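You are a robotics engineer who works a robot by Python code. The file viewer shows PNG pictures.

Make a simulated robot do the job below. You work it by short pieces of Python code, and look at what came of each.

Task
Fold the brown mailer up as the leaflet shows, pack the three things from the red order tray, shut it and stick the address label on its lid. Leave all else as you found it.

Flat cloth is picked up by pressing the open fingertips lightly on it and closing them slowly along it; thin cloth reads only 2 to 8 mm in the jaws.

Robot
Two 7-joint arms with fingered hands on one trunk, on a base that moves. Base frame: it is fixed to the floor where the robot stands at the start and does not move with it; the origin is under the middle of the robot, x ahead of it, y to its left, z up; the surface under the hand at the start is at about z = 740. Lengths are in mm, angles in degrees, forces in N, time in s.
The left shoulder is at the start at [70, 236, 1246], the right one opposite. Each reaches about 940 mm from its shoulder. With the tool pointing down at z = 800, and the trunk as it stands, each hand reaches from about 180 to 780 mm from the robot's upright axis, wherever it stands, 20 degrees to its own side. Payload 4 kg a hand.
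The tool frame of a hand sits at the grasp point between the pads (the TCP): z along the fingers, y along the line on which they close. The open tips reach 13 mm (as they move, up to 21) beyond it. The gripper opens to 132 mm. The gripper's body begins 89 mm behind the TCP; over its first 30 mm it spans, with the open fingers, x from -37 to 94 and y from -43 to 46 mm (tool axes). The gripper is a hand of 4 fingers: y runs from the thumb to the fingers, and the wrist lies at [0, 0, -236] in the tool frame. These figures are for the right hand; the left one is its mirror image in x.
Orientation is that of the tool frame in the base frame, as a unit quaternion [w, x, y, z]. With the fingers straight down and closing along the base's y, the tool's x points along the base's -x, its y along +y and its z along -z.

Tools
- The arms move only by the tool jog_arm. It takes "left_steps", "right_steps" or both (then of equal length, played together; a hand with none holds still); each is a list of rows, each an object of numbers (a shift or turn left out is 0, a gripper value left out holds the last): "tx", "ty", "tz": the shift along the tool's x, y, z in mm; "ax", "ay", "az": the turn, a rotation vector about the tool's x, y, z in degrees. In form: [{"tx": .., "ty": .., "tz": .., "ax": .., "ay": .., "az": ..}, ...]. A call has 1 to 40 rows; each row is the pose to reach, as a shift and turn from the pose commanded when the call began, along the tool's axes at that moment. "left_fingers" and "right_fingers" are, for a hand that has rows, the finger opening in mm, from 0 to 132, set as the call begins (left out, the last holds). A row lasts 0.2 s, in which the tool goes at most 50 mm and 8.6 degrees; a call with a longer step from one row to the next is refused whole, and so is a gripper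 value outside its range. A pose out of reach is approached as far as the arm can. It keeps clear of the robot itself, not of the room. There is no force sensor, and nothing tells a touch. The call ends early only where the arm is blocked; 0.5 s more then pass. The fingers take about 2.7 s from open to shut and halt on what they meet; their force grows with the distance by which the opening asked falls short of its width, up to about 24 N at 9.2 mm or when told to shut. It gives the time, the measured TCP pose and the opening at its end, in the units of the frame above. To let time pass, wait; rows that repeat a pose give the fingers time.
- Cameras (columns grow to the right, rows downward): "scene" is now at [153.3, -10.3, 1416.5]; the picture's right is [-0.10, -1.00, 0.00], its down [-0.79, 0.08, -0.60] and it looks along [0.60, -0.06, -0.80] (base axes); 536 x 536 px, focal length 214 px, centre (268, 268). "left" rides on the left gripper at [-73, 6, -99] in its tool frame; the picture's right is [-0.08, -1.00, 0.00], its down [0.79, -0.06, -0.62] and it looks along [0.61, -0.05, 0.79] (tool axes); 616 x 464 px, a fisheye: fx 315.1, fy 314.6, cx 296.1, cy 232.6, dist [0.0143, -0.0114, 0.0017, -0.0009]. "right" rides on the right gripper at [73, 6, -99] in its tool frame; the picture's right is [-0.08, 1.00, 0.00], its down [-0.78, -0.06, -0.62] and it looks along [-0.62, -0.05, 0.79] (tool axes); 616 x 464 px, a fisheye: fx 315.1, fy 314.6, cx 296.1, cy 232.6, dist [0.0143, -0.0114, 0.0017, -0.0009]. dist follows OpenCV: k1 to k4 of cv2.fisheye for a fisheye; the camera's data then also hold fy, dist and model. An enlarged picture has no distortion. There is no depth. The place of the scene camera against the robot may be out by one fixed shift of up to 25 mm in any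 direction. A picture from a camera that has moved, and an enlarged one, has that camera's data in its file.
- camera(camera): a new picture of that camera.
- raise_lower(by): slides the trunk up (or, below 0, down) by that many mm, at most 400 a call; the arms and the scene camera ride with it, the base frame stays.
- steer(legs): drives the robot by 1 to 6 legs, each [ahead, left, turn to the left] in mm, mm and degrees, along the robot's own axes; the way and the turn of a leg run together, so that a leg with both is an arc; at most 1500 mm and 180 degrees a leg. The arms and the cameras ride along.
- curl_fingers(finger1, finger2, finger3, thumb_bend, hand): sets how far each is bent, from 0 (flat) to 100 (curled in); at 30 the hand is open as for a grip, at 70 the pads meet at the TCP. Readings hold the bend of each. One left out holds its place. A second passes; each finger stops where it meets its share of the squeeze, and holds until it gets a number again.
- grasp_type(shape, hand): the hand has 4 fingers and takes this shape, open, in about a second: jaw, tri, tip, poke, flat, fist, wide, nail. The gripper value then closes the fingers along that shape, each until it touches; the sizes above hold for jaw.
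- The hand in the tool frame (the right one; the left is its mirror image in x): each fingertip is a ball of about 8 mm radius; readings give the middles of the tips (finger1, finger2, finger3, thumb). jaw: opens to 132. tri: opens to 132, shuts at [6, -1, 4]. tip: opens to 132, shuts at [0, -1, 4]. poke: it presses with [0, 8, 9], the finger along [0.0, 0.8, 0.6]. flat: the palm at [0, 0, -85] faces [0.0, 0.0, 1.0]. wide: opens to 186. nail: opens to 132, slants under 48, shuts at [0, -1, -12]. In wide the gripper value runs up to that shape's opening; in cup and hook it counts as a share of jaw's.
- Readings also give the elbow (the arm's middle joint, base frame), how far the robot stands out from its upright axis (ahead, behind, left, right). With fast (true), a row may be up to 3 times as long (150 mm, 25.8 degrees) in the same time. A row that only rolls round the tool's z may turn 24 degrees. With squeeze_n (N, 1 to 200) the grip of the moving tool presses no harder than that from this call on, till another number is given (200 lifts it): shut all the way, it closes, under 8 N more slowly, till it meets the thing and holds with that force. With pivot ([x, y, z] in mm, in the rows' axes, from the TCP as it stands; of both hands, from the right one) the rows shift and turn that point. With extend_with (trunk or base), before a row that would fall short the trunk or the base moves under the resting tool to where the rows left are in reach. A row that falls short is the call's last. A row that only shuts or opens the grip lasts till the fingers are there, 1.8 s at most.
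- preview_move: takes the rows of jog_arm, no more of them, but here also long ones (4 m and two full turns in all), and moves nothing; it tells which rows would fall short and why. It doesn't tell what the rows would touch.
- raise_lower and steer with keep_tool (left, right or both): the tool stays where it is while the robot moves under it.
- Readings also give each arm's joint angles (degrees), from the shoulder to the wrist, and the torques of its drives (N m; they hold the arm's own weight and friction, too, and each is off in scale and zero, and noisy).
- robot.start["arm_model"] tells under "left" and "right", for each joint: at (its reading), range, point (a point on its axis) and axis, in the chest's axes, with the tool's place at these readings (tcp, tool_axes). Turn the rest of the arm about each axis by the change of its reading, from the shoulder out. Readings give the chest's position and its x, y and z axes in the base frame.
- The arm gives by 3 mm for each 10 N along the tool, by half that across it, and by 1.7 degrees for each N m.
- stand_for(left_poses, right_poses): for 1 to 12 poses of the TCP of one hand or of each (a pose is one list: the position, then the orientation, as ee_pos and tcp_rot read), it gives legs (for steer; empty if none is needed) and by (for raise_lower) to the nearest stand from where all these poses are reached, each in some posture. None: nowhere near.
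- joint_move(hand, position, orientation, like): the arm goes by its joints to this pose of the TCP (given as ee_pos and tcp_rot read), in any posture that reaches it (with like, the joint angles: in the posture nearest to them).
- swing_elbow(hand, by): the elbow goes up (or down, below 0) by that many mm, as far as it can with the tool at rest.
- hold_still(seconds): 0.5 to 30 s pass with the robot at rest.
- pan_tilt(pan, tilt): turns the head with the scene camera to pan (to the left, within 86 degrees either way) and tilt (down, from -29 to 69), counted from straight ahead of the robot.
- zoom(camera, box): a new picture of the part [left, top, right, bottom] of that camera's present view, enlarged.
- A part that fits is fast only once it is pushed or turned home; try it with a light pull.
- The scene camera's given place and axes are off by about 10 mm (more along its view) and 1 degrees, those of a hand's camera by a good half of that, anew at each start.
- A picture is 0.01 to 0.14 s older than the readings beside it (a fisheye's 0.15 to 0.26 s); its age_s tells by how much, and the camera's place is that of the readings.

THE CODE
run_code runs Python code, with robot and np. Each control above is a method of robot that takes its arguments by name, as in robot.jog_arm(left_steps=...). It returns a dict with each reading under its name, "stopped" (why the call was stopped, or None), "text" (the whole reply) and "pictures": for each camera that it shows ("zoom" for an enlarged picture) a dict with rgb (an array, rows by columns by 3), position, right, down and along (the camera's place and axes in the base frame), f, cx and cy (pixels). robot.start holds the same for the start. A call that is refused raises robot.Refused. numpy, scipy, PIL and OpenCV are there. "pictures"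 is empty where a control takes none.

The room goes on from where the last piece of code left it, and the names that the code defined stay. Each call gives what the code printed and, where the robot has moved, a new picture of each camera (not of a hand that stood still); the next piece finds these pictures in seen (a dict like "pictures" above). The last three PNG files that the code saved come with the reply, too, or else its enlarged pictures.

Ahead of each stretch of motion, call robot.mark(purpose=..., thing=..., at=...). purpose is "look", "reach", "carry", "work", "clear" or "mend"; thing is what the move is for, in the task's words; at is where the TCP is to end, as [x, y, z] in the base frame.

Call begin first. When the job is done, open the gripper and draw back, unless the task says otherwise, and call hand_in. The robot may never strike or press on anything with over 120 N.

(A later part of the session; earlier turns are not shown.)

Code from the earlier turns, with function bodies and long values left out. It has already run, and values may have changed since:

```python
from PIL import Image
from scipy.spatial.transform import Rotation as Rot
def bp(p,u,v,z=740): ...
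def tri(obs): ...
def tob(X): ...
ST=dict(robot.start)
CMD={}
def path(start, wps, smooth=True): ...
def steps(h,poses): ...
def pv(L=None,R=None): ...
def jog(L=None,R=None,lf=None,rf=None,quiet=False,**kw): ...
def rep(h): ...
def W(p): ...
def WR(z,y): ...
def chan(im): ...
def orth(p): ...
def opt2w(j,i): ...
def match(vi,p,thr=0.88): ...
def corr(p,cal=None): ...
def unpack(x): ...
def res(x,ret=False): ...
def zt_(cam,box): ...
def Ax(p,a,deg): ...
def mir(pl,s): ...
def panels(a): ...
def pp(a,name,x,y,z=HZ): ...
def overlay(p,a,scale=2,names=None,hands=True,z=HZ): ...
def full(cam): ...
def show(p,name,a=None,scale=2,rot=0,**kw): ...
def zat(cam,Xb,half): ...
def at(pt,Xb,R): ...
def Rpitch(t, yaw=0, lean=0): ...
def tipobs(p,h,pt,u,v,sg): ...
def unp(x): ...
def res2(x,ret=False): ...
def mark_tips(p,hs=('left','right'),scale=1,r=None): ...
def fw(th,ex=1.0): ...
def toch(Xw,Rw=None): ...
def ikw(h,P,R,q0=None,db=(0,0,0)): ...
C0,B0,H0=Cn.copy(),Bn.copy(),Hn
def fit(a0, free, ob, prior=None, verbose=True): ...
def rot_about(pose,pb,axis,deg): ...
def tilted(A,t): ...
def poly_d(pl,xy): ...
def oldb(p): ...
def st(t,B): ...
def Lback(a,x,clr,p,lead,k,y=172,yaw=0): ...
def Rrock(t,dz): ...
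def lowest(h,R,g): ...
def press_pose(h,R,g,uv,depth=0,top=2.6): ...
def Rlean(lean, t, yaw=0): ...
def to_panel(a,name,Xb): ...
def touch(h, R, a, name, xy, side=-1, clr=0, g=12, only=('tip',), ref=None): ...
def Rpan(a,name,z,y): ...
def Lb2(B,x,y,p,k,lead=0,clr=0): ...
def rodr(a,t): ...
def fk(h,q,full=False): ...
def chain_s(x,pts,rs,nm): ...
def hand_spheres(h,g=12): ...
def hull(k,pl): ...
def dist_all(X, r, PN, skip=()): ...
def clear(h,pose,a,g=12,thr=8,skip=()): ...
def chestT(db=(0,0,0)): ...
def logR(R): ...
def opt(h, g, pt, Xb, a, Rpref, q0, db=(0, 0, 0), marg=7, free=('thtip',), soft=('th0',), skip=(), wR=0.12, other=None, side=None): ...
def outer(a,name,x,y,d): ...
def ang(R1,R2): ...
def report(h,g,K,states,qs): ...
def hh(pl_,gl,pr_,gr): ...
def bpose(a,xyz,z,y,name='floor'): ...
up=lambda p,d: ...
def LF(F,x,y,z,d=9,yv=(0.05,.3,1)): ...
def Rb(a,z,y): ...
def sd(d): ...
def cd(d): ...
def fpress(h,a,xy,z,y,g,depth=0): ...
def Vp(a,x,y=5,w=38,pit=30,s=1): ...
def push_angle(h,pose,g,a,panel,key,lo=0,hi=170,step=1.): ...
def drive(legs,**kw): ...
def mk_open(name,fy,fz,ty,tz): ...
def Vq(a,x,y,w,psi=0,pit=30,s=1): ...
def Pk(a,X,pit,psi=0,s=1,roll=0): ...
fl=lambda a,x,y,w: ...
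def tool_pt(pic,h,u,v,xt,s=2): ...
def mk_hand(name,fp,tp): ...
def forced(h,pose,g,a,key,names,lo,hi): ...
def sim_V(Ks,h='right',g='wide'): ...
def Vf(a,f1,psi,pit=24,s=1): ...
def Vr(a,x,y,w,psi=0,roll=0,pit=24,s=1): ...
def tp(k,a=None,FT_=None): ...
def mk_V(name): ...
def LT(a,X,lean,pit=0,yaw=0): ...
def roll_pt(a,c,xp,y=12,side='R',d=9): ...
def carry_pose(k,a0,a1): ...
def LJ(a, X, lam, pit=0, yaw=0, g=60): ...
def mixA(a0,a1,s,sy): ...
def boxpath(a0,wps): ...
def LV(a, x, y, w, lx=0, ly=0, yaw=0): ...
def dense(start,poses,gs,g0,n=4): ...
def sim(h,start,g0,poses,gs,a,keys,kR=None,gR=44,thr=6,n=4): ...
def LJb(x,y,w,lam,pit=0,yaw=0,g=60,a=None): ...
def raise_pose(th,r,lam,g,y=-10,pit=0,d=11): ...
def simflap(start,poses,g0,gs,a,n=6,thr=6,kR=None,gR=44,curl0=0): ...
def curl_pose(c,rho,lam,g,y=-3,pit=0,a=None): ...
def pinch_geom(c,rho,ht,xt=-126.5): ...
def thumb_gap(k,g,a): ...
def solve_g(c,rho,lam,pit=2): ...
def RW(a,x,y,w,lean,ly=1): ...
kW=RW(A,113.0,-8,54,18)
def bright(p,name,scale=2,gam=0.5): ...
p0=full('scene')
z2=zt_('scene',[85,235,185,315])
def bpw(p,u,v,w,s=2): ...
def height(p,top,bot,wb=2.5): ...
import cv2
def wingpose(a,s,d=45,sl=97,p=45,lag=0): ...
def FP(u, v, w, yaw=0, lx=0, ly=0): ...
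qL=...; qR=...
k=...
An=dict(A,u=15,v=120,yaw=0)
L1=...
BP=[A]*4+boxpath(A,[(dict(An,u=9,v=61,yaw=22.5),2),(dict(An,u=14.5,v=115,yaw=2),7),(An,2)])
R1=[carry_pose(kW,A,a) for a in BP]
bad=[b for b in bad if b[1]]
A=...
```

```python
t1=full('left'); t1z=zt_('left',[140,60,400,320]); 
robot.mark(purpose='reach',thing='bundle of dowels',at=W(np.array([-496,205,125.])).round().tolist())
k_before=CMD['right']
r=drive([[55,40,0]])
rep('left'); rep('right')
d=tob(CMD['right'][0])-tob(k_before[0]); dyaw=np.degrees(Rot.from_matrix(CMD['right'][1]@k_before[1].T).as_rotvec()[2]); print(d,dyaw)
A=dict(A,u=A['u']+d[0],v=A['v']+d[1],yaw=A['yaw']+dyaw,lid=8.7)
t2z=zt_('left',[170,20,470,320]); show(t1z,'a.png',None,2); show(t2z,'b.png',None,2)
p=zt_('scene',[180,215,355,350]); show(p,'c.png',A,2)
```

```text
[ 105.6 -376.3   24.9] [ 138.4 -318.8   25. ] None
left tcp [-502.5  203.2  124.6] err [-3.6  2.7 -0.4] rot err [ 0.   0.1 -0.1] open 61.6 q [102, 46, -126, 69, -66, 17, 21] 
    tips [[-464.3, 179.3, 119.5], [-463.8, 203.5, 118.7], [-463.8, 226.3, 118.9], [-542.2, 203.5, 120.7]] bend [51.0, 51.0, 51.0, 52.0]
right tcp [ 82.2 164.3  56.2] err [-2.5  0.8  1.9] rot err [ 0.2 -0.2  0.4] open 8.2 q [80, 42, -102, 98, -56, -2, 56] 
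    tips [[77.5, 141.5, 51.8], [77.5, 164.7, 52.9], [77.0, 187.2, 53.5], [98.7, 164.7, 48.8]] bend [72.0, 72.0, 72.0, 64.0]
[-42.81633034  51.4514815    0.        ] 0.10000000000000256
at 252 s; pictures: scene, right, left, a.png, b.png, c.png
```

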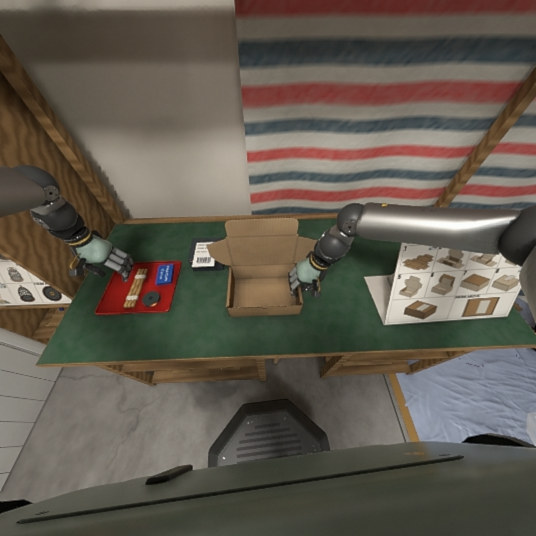

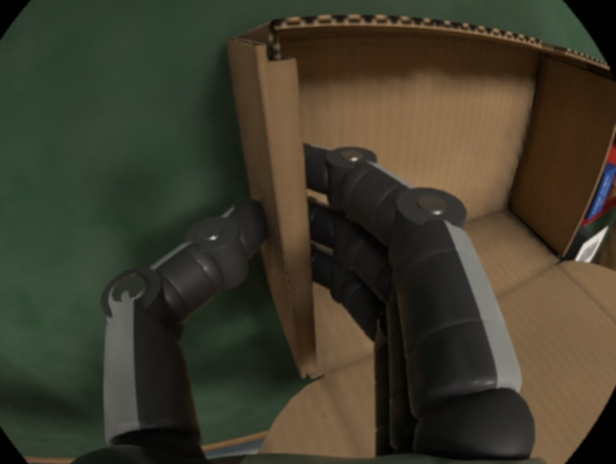

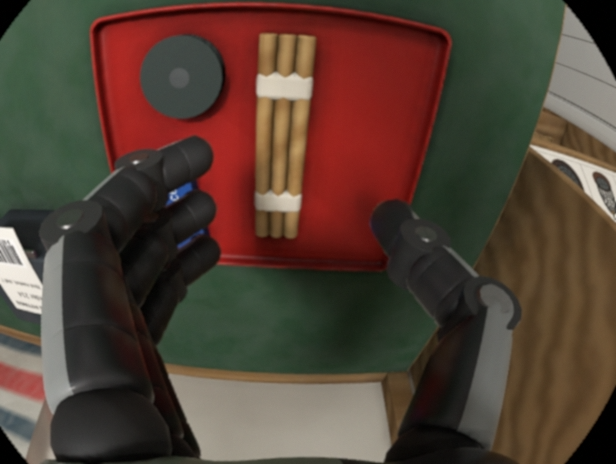

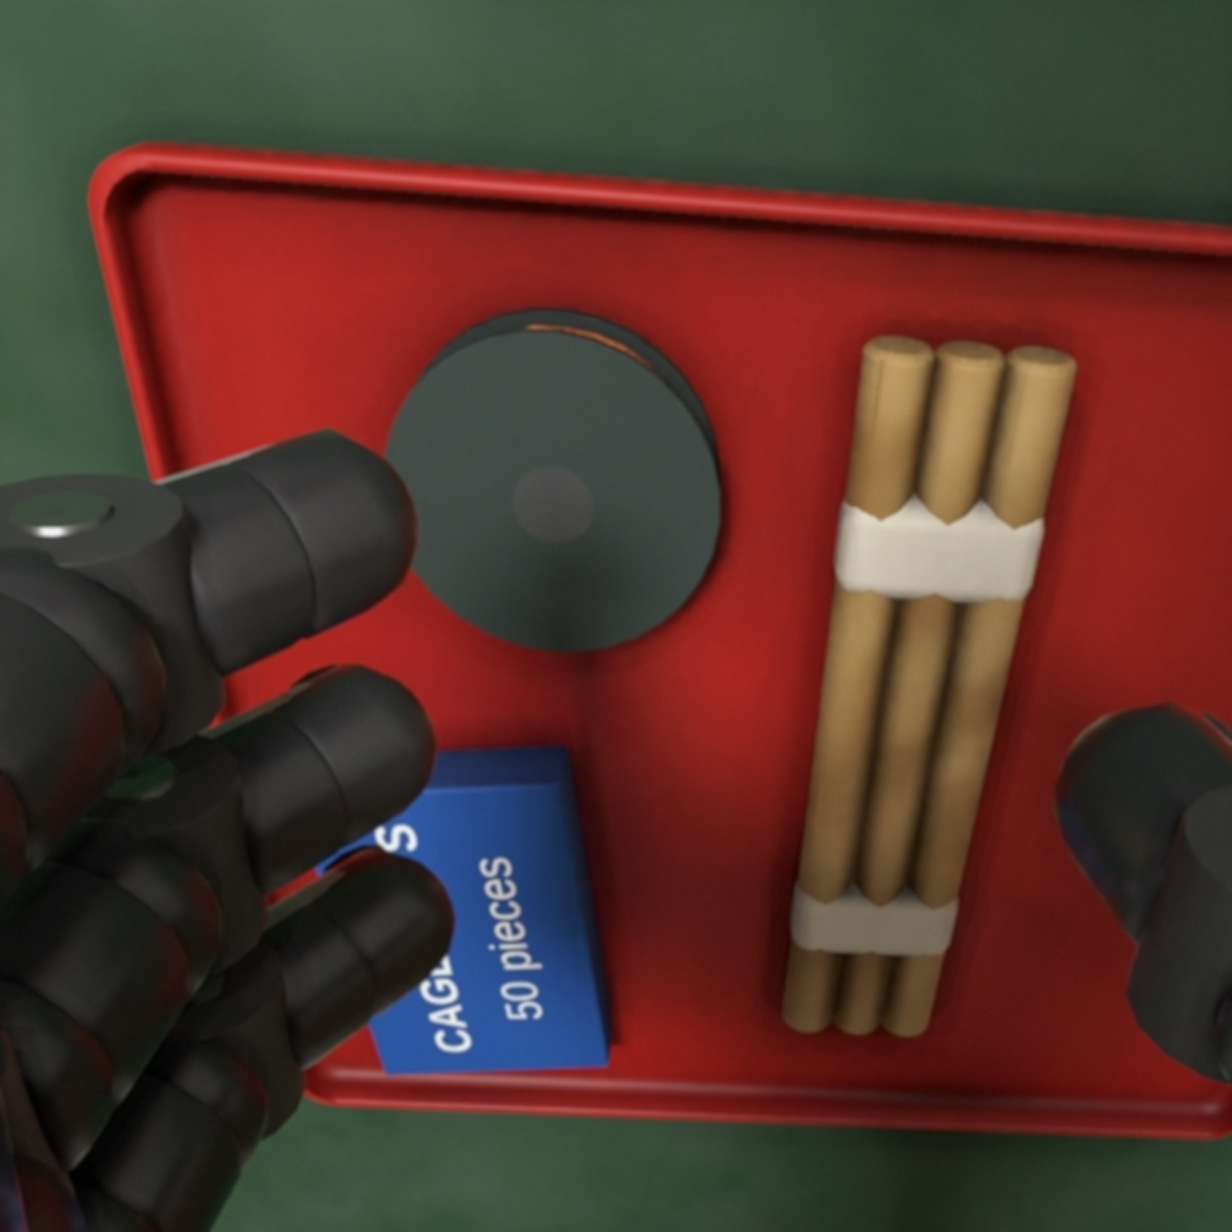

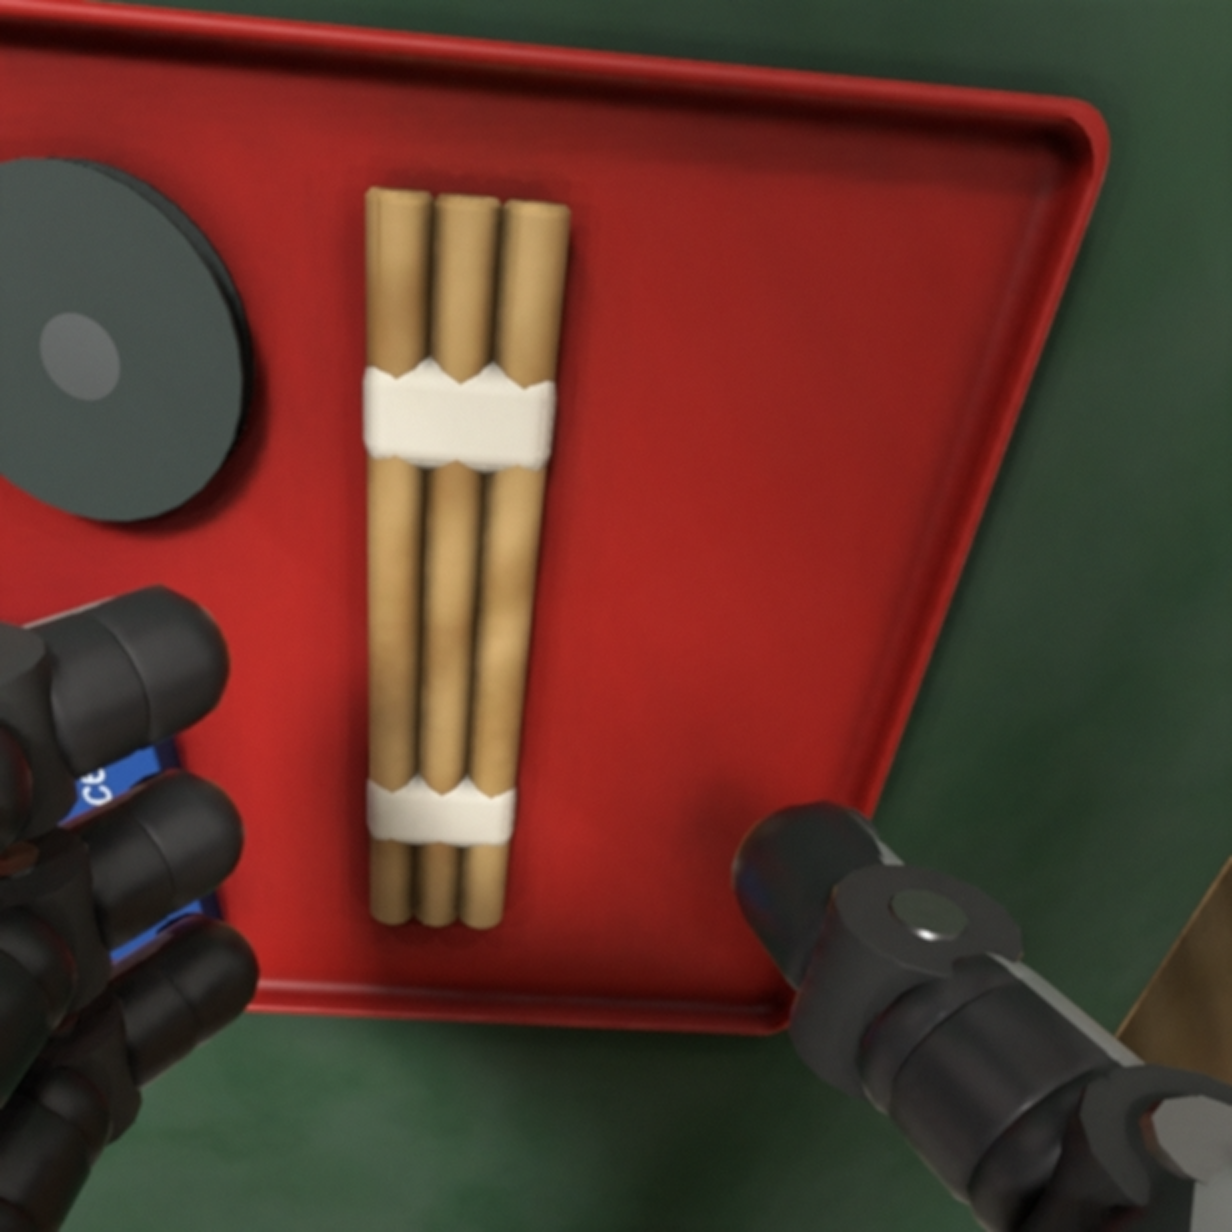

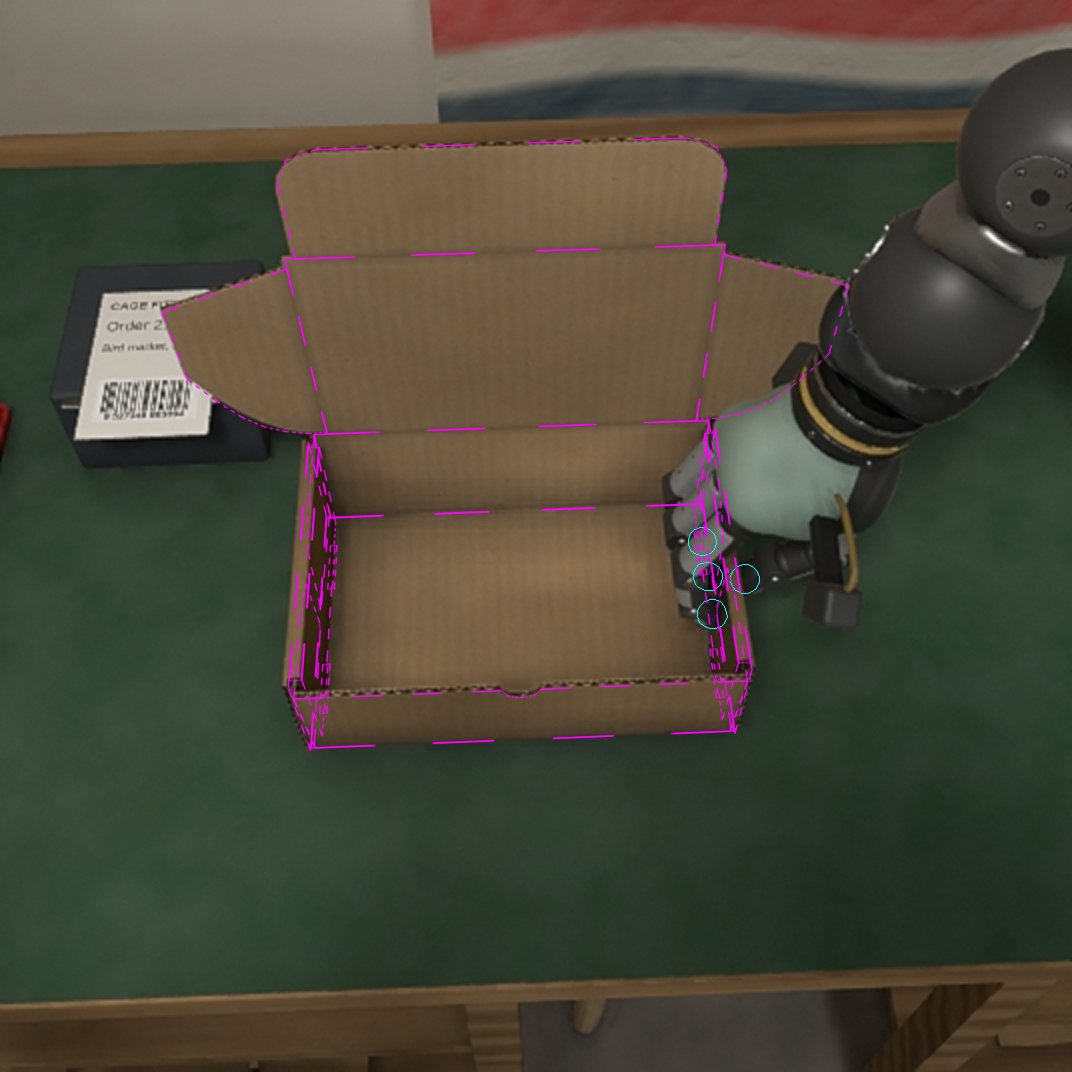

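```python
z3=zt_('scene',[90,240,190,330]); show(z3,'a.png',None,2)
def T3(*ob): 
    X,res=tri([(corr(p),(u+.5)/2-.5,(v+.5)/2-.5) for p,u,v in ob]); return tob(X).round(1).tolist(),res
print('spool centre',T3((t1z,553,505),(t2z,80,356),(z2,620,657)))
print('band notch',T3((t1z,948,523),(t2z,461,382)),T3((t1z,880,905),(t2z,443,794)))
print('blue FL top',T3((t1z,557,784),(z2,673,513)),'bottom',T3((t1z,565,746),(z2,690,535)),'BL top',T3((t1z,608,1065),(z2,712,333)),'BR top',T3((t1z,385,1073),(z2,863,317)))
print('tray corner',T3((t1z,120,172),(z2,800,785)))
for pic,pts in((t1z,[(863,350),(1076,362),(784,1020),(930,1025)]),(t2z,[(366,190),(570,208),(372,915),(503,920)])):
    print([bpw(pic,*c,10).round(1).tolist() for c in pts])
```

```text
spool centre ([-426.5, 169.9, 17.9], [0.5, 0.7, 0.3])
band notch ([-496.2, 169.1, 17.0], [0.6, 0.6]) ([-496.4, 260.8, 14.5], [0.4, 0.4])
blue FL top ([-425.7, 229.9, 18.4], [0.1, 0.1]) bottom ([-425.7, 229.8, 4.8], [0.1, 0.1]) BL top ([-435.8, 313.9, 18.2], [0.1, 0.1]) BR top ([-381.0, 320.2, 17.7], [0.3, 0.3])
tray corner ([-358.8, 125.3, 5.0], [0.3, 0.3])
[[-477.9, 143.1, 10.0], [-514.0, 142.6, 10.0], [-478.3, 303.9, 10.0], [-514.6, 303.3, 10.0]]
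[[-478.5, 141.1, 10.0], [-514.5, 141.1, 10.0], [-478.5, 303.4, 10.0], [-514.8, 302.8, 10.0]]
at 252 s; pictures: a.png
```

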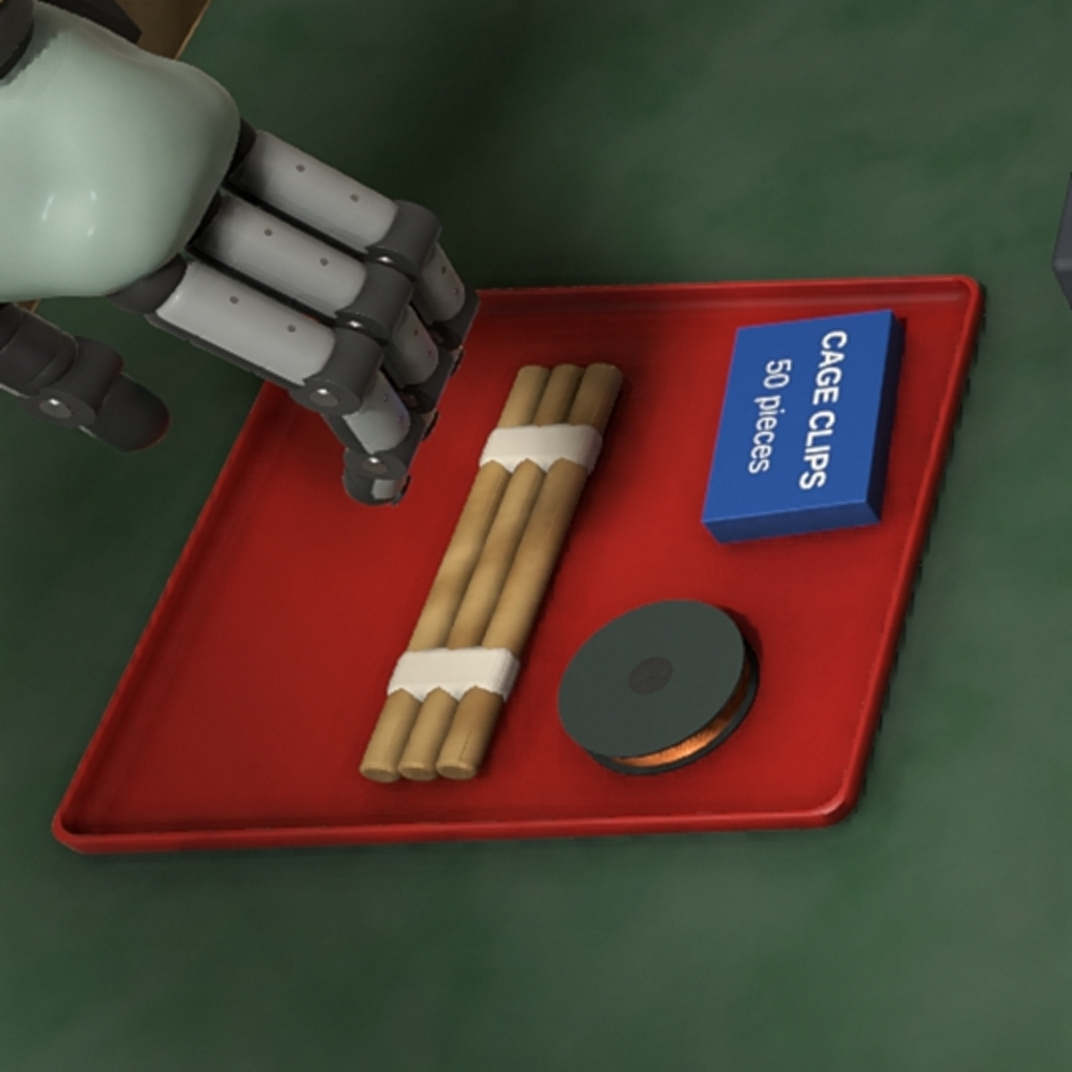

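```python
OFF={'left':np.array([-2.4,1.6,0.]),'right':np.array([-2.2,0.3,1.0])}
def cm(h,k): return k[0]-B0@OFF[h],k[1]
kd=cm('left',FP(-496.3+0.5,223,16.8))
L1=path(CMD['left'],[(*up(kd,35),3),(*up(kd,6),2),(*kd,1)])
print(steps('left',L1)); pv(L=L1)
robot.mark(purpose='reach',thing='bundle of dowels',at=kd[0].round().tolist())
jog(L=L1,lf=54)
jog(L=[kd],lf=0,squeeze_n=18)
pl=full('left'); show(pl,'a.png',None,2)
```

```text
(np.float64(30.5), np.float64(0.0))
L steps 6 (np.float64(30.5), np.float64(0.0))
every row is in reach
left fingertips at the last pose, as now bent (base frame): [[516.0, 295.0, 754.0], [538.0, 303.0, 754.0], [559.0, 311.0, 754.0], [510.0, 377.0, 755.0]]
left tcp [-497.7  223.7   19. ] err [-4.3  2.3  2.2] rot err [0.  0.2 0. ] open 54.6 q [84, 37, -122, 50, -58, 18, 16] 
    tips [[-462.9, 201.5, 13.6], [-462.7, 224.0, 13.7], [-463.4, 246.8, 13.8], [-534.6, 223.1, 15.4]] bend [53.0, 54.0, 54.0, 53.0]
left tcp [-497.8  223.6   18.7] err [-4.4  2.2  1.9] rot err [0.  0.2 0. ] open 32.9 q [84, 37, -122, 50, -58, 18, 16] 
    tips [[-475.5, 201.5, 13.4], [-475.3, 223.5, 14.1], [-475.0, 246.7, 13.9], [-523.8, 223.8, 15.7]] bend [61.0, 61.0, 61.0, 60.0]
at 255 s; pictures: scene, left, a.png
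```

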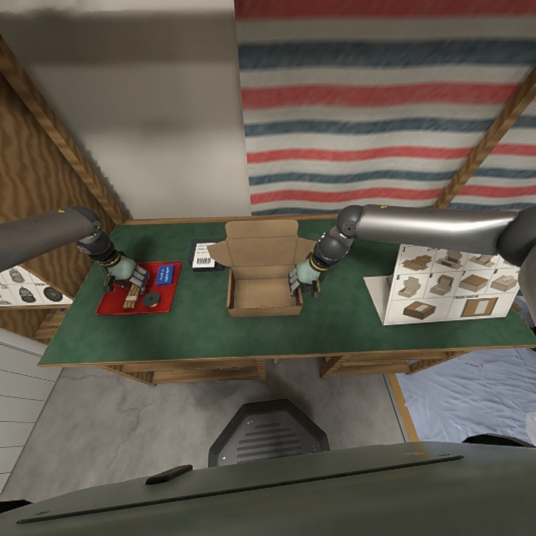

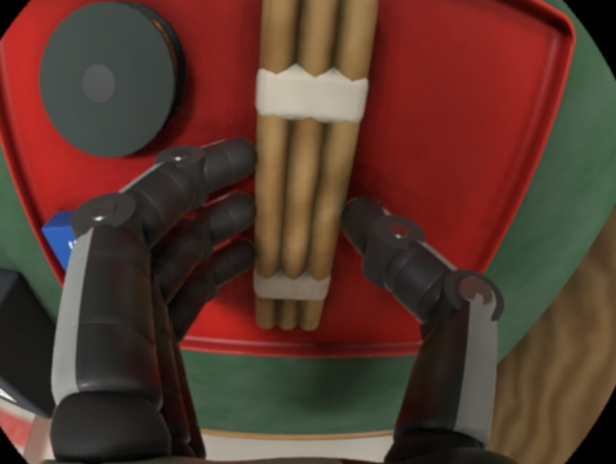

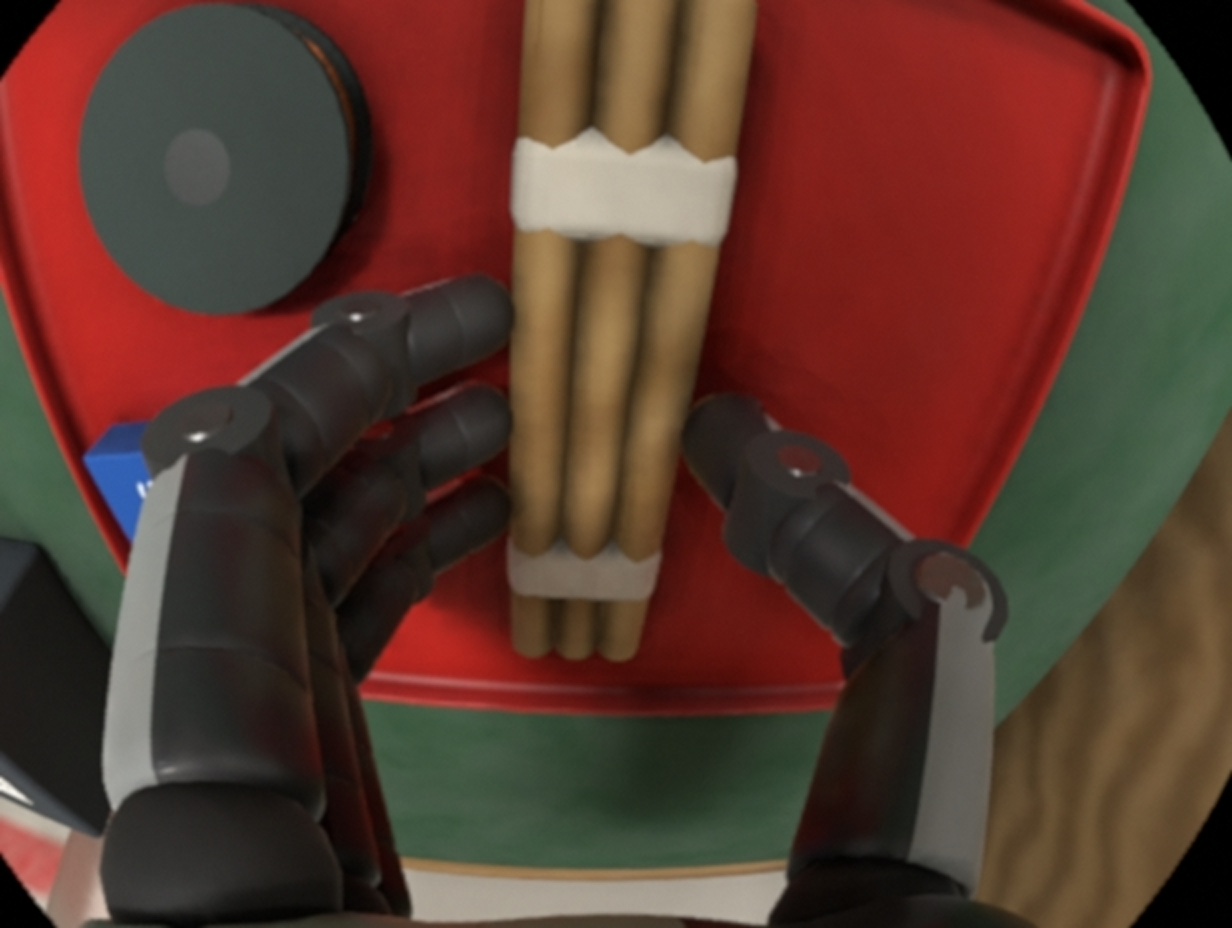

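```python
def BPz(x,y,w,yaw,lx=0,ly=0): 
    X=fl(A,x,y,w); return cm('left',FP(X[0],X[1],X[2],yaw+A['yaw'],lx,ly))
kR=CMD['right']
kpl=BPz(-6,13,16.0,-90)
Lall=path(kd,[(*up(kd,32),2),(*cm('left',FP(-455,205,105,-22)),3),(*cm('left',FP(-310,170,118,-66)),6),(*BPz(-130,0,118,-88),4),(*BPz(-28,6,112,-90),3),(*BPz(-18,10,60,-90),2),(*BPz(-8,13,26,-90),2),(*kpl,2)])
print(steps('left',Lall))
def held_clear(k,pts,r,a):
    X=tob(k[0]+pts@k[1].T)+OFF['left']; out={n:round(float(d.min())) for n,d in dist_all(X,np.full(len(X),r),panels(a),()).items() if d.min()<8}
    Sr,nr=hand_spheres('right',8); Xr=tob(kR[0]+Sr[:,:3]@kR[1].T)+OFF['right']; out['Rhand']=round(float((np.linalg.norm(X[:,None]-Xr[None],axis=2)-r-Sr[:,3]).min())); return out
dow=np.array([[x,y,8] for x in np.linspace(-75,75,13) for y in(-12,0,12)],float)
q=ST['left_joint angles']
for i,k in enumerate(Lall):
    q,ep,_,_,_=ikw('left',*k,q); kk=(k[0]+B0@OFF['left'],k[1])
    print(i,tob(kk[0]).round(),clear('left',kk,A,44,8),held_clear(k,dow,6,A),hh(k,44,kR,8)[2],q.round().astype(int).tolist(),ep)
```

```text
(np.float64(40.9), np.float64(7.3))
0 [-496.  223.   32.] {'tray': ('th0', -10)} {'tray': -6, 'Rhand': 531} 490 [81, 38, -111, 49, -66, 12, 11] 0.0
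1 [-496.  223.   49.] {'tray': ('f1tip', -3)} {'tray': -4, 'Rhand': 529} 490 [84, 39, -113, 52, -66, 12, 12] 0.0
2 [-489.  220.   70.] {'tray': ('f1tip', 18)} {'Rhand': 521} 482 [88, 41, -115, 57, -67, 12, 8] 0.0
3 [-473.  213.   92.] {} {'Rhand': 494} 464 [92, 42, -117, 65, -68, 12, 6] 0.0
4 [-455.  205.  105.] {} {'Rhand': 465} 446 [95, 43, -118, 71, -68, 11, 3] 0.0
5 [-437.  199.  109.] {} {'Rhand': 437} 427 [96, 44, -118, 75, -68, 10, -1] 0.0
6 [-416.  193.  112.] {} {'Rhand': 407} 407 [97, 43, -119, 79, -68, 10, -4] 0.0
7 [-392.  187.  115.] {} {'Rhand': 376} 385 [98, 42, -119, 83, -67, 9, -7] 0.0
8 [-366.  181.  116.] {} {'Rhand': 344} 362 [99, 41, -119, 86, -67, 8, -10] 0.0
9 [-339.  175.  118.] {} {'Rhand': 311} 338 [99, 39, -120, 89, -67, 8, -13] 0.0
10 [-310.  170.  118.] {} {'Rhand': 279} 312 [100, 37, -120, 92, -66, 7, -16] 0.0
11 [-276.  167.  118.] {} {'Rhand': 243} 282 [100, 33, -120, 93, -65, 7, -16] 0.0
12 [-237.  167.  118.] {} {'Rhand': 204} 245 [100, 28, -120, 93, -65, 8, -17] 0.0
13 [-196.  169.  118.] {} {'Rhand': 162} 208 [100, 23, -120, 92, -64, 9, -18] 0.0
14 [-158.  171.  118.] {} {'Rhand': 124} 173 [100, 17, -119, 89, -64, 10, -20] 0.0
15 [-117.  173.  118.] {} {'Rhand': 84} 133 [99, 11, -119, 86, -63, 11, -18] 0.0
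16 [-78. 175. 116.] {} {'Rhand': 45} 94 [98, 6, -119, 82, -64, 12, -16] 0.0
17 [-56. 177. 112.] {} {'Rhand': 23} 72 [97, 2, -118, 78, -64, 13, -17] 0.0
18 [-50. 180.  90.] {} {'IL': 7, 'Rhand': 19} 65 [94, 1, -118, 75, -64, 11, -19] 0.0
19 [-46. 181.  60.] {} {'Rhand': 23} 50 [89, 0, -116, 70, -65, 8, -22] 0.0
20 [-40. 183.  40.] {} {'Rhand': 27} 37 [85, -2, -115, 66, -65, 6, -24] 0.0
21 [-36. 184.  26.] {} {'Rhand': 33} 28 [83, -3, -114, 62, -66, 5, -26] 0.0
22 [-34. 184.  19.] {'floor': ('f1tip', 3), 'B': ('th2', 8), 'tuck': ('wrist', 7), 'table': ('f1tip', 6)} {'floor': 2, 'table': 5, 'Rhand': 38} 24 [82, -3, -114, 61, -66, 4, -27] 0.0
23 [-34. 184.  16.] {'floor': ('f1tip', 0), 'B': ('th2', 8), 'tuck': ('wrist', 7), 'table': ('f1tip', 3)} {'floor': -1, 'table': 2, 'Rhand': 40} 22 [81, -3, -113, 60, -66, 4, -28] 0.0
at 255 s; pictures: none, as the robot has not moved
```

```python
robot.mark(purpose='carry',thing='bundle of dowels',at=kpl[0].round().tolist())
jog(L=Lall[:2])
if ST['left_gripper_width']>28:
    jog(L=Lall[2:])
    p=zt_('scene',[200,235,335,340]); show(p,'a.png',A,2)
```

```text
left tcp [-498.8  222.9   51.1] err [-5.4  1.5  2.3] rot err [0.2 0.2 0. ] open 32.0 q [88, 39, -121, 55, -62, 17, 16] 
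    tips [[-476.5, 200.7, 45.8], [-476.3, 222.7, 46.5], [-476.0, 245.9, 46.4], [-523.9, 223.7, 48.5]] bend [61.0, 61.0, 61.0, 60.0]
left tcp [-36.4 185.5  16.4] err [-4.9  2.6  0.1] rot err [0.  0.2 0.3] open 32.5 q [86, -4, -123, 64, -58, 10, -21] 
    tips [[-58.4, 163.0, 11.3], [-36.4, 163.0, 11.9], [-13.0, 162.9, 12.7], [-35.7, 210.6, 13.7]] bend [61.0, 61.0, 61.0, 60.0]
at 262 s; pictures: scene, left, a.png
```

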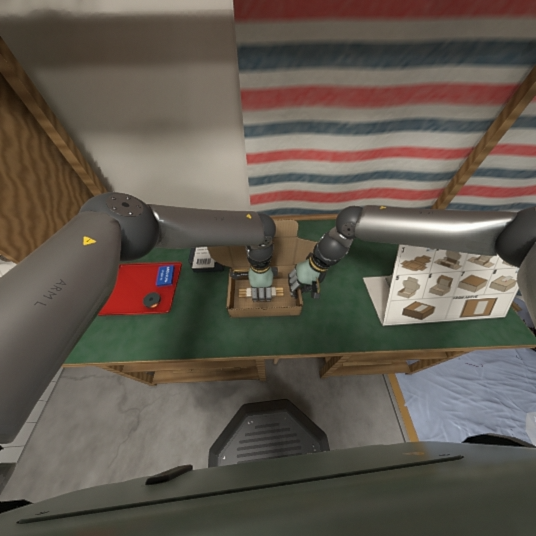

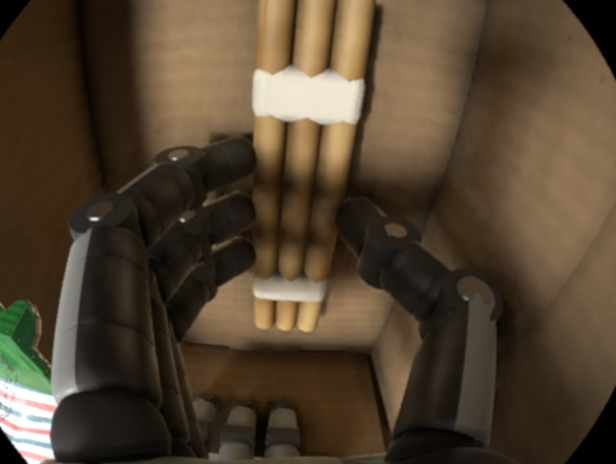

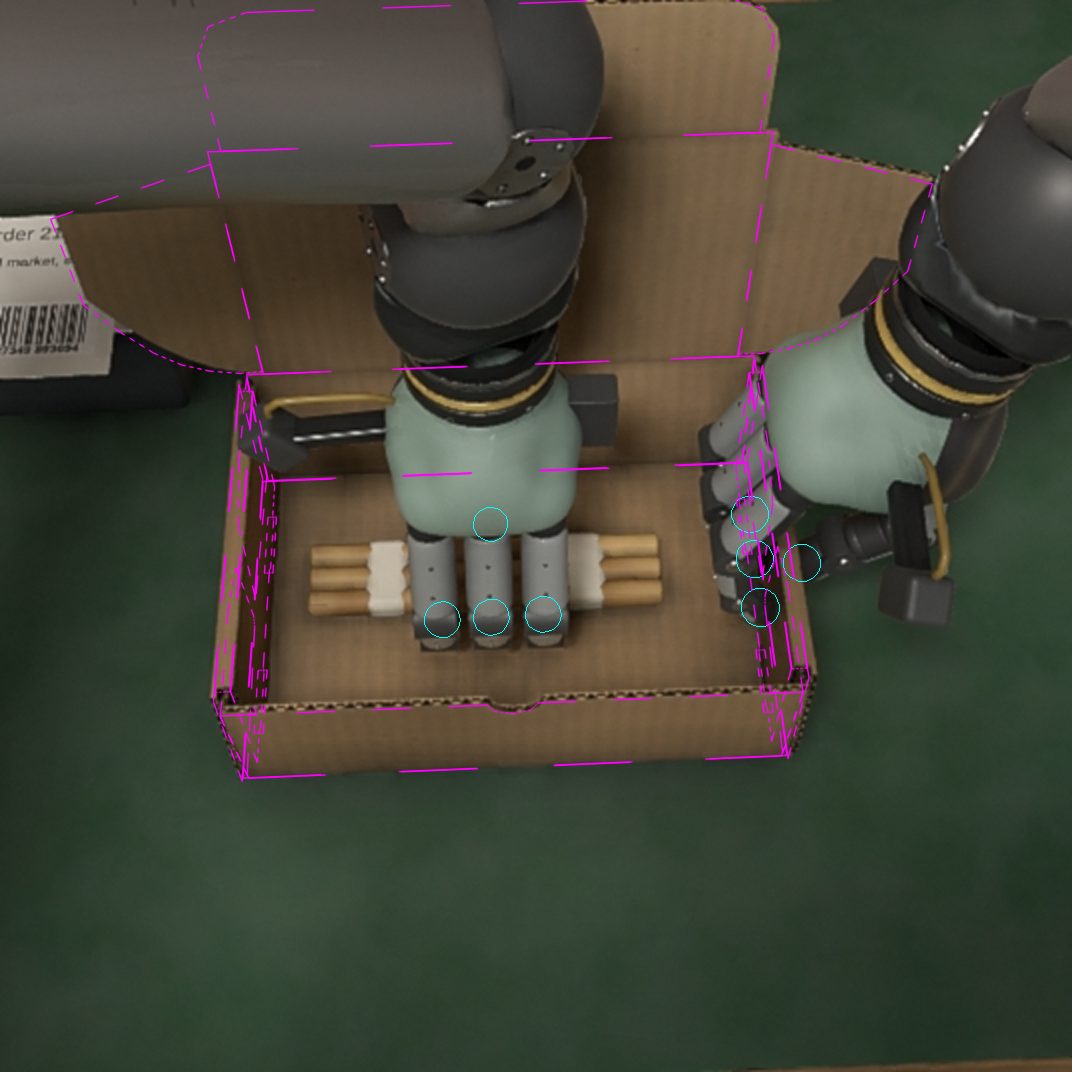

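```python
z4=zt_('scene',[150,255,190,290]); show(z4,'a.png',None,2)
im=cv2.resize(t1z['rgb'],None,fx=2,fy=2,interpolation=cv2.INTER_CUBIC)[950:1200,250:750]; Image.fromarray(cv2.resize((255*(im/255.)**.6).astype(np.uint8),None,fx=2.4,fy=2.4,interpolation=cv2.INTER_CUBIC)).save('b.png')
for nm,pic,pts in(('t1 back outer',t1z,[(450,1108),(900,1126)]),('t1 front outer',t1z,[(400,160),(900,199)]),('t1 front inner',t1z,[(400,191),(900,228)]),('t2 front outer',t2z,[(200,17),(800,73)]),('t2 front inner',t2z,[(200,48),(800,100)]),('t2 back outer',t2z,[(300,1013),(700,1033)]),('z3 back outer',z3,[(550,287),(900,277)]),('z3 front inner',z3,[(300,826),(750,814)])):
    print(nm,[[bpw(pic,*c,w)[1].round(1) for w in (8,12,16)] for c in pts])
```

```text
t1 back outer [[np.float64(344.8), np.float64(339.9), np.float64(335.0)], [np.float64(344.7), np.float64(339.8), np.float64(335.0)]]
t1 front outer [[np.float64(120.3), np.float64(119.6), np.float64(118.9)], [np.float64(120.4), np.float64(119.6), np.float64(118.9)]]
t1 front inner [[np.float64(124.7), np.float64(123.9), np.float64(123.1)], [np.float64(124.5), np.float64(123.7), np.float64(122.9)]]
t2 front outer [[np.float64(120.3), np.float64(120.6), np.float64(120.8)], [np.float64(120.1), np.float64(120.3), np.float64(120.6)]]
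t2 front inner [[np.float64(124.2), np.float64(124.3), np.float64(124.5)], [np.float64(123.5), np.float64(123.7), np.float64(123.9)]]
t2 back outer [[np.float64(344.3), np.float64(340.4), np.float64(336.5)], [np.float64(345.0), np.float64(341.1), np.float64(337.1)]]
z3 back outer [[np.float64(344.0), np.float64(340.7), np.float64(337.5)], [np.float64(343.2), np.float64(339.9), np.float64(336.6)]]
z3 front inner [[np.float64(126.2), np.float64(124.2), np.float64(122.2)], [np.float64(124.4), np.float64(122.5), np.float64(120.5)]]
at 262 s; pictures: a.png, b.png
```

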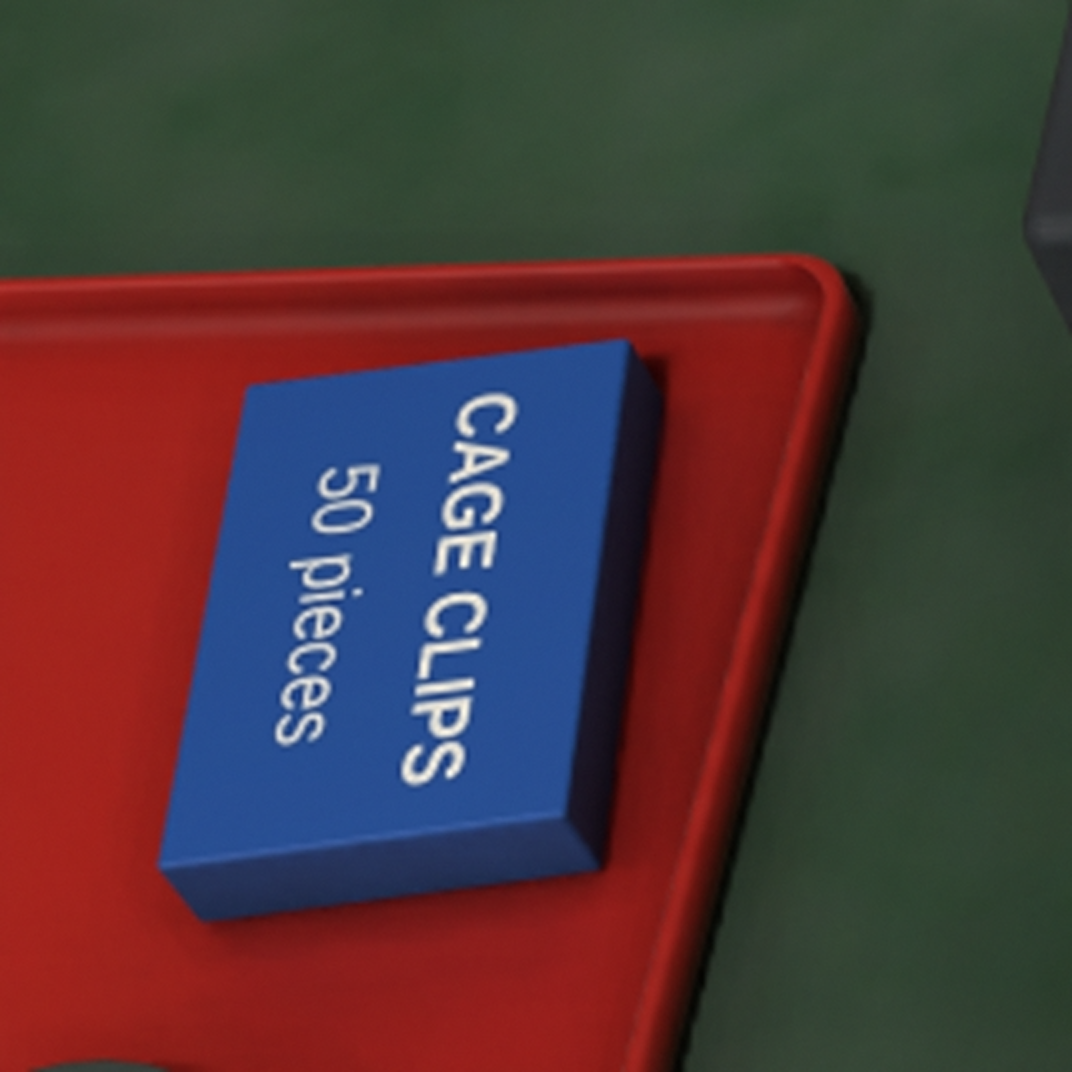

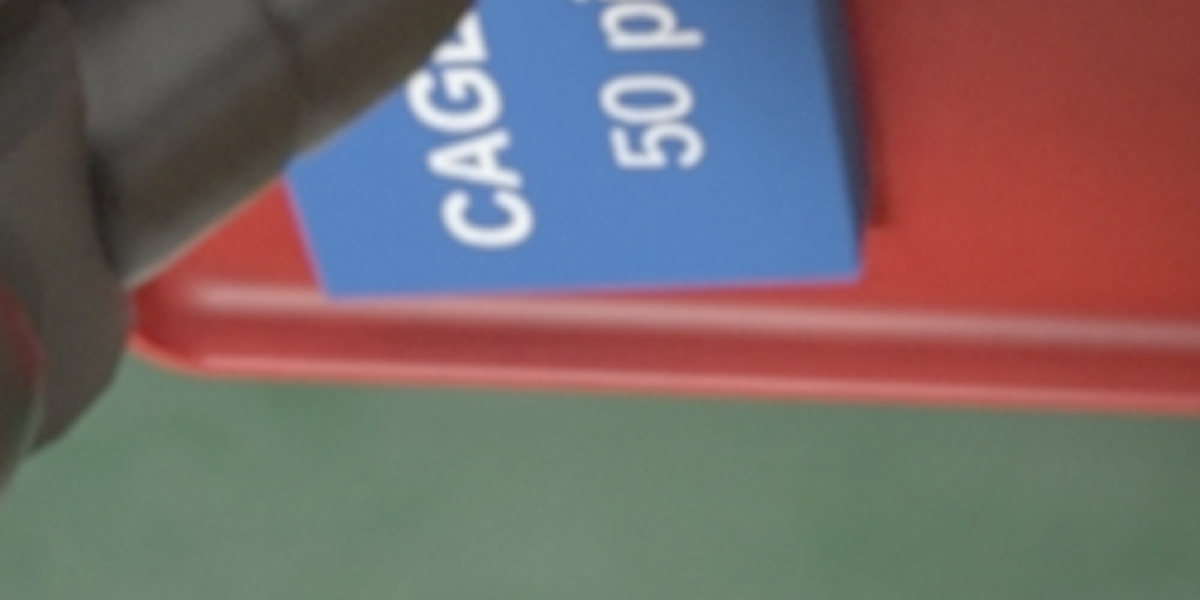

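```python
OFF['left']=np.array([-4.2,2.0,0.6])
el=np.array([-sd(6.8),cd(6.8)]); Cb_=np.array([-403.4,275.0])
c0=Cb_-3*el
kb=cm('left',FP(c0[0],c0[1],25,-83.2))
k0=CMD['left']
robot.mark(purpose='clear',thing='bundle of dowels',at=up(k0,90)[0].round().tolist())
L1=path(k0,[(*up(k0,1.5),2),(*up(k0,30),2),(*BPz(-16,6,88,-90),2)])
L2=path(L1[-1],[(*BPz(-45,2,112,-90),1),(*cm('left',FP(-215,170,118,-88)),4),(*cm('left',FP(-350,215,108,-85)),4),(*up(kb,45),3),(*up(kb,22),2)])
print(steps('left',L1+L2))
q=ST['left_joint angles']
for i,k in enumerate(L1+L2):
    q,ep,_,_,_=ikw('left',*k,q); kk=(k[0]+B0@OFF['left'],k[1]); g=46 if i<len(L1) else min(96,46+10*(i-len(L1)+1))
    c=clear('left',kk,A,g,6); c.pop('tray',0)
    if c or ep>0.5: print(i,tob(kk[0]).round(),c,ep)
print(q.round(),ikw('left',*kb,q)[:2])
jog(L=L1,lf=46,quiet=True)
robot.mark(purpose='reach',thing='blue box of cage clips',at=kb[0].round().tolist())
jog(L=L2,lf=96)
pl=full('left'); show(pl,'a.png',None,2)
p=zt_('scene',[200,235,335,340]); show(p,'b.png',A,2)
```

```text
(np.float64(38.1), np.float64(0.8))
0 [-36. 185.  17.] {'floor': ('f1tip', 1), 'table': ('f1tip', 4)} 0.0
1 [-36. 185.  18.] {'floor': ('f1tip', 2), 'table': ('f1tip', 5)} 0.0
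[  83.   24. -116.   42.  -66.   16.  -65.] (array([  80.14606912,   22.09756529, -114.77438892,   36.79603426,
        -64.96287805,   16.46285285,  -66.78592598]), np.float64(0.0))
left tcp [-403.5  272.    46.1] err [-4.7  2.  -0.3] rot err [-0.1  0.2 -0.1] open 94.6 q [88, 25, -126, 47, -60, 22, -58] 
    tips [[-420.5, 213.8, 40.0], [-397.4, 218.3, 41.2], [-373.9, 220.0, 40.2], [-410.6, 328.8, 42.4]] bend [41.0, 41.0, 41.0, 43.0]
at 268 s; pictures: scene, left, a.png, b.png
```

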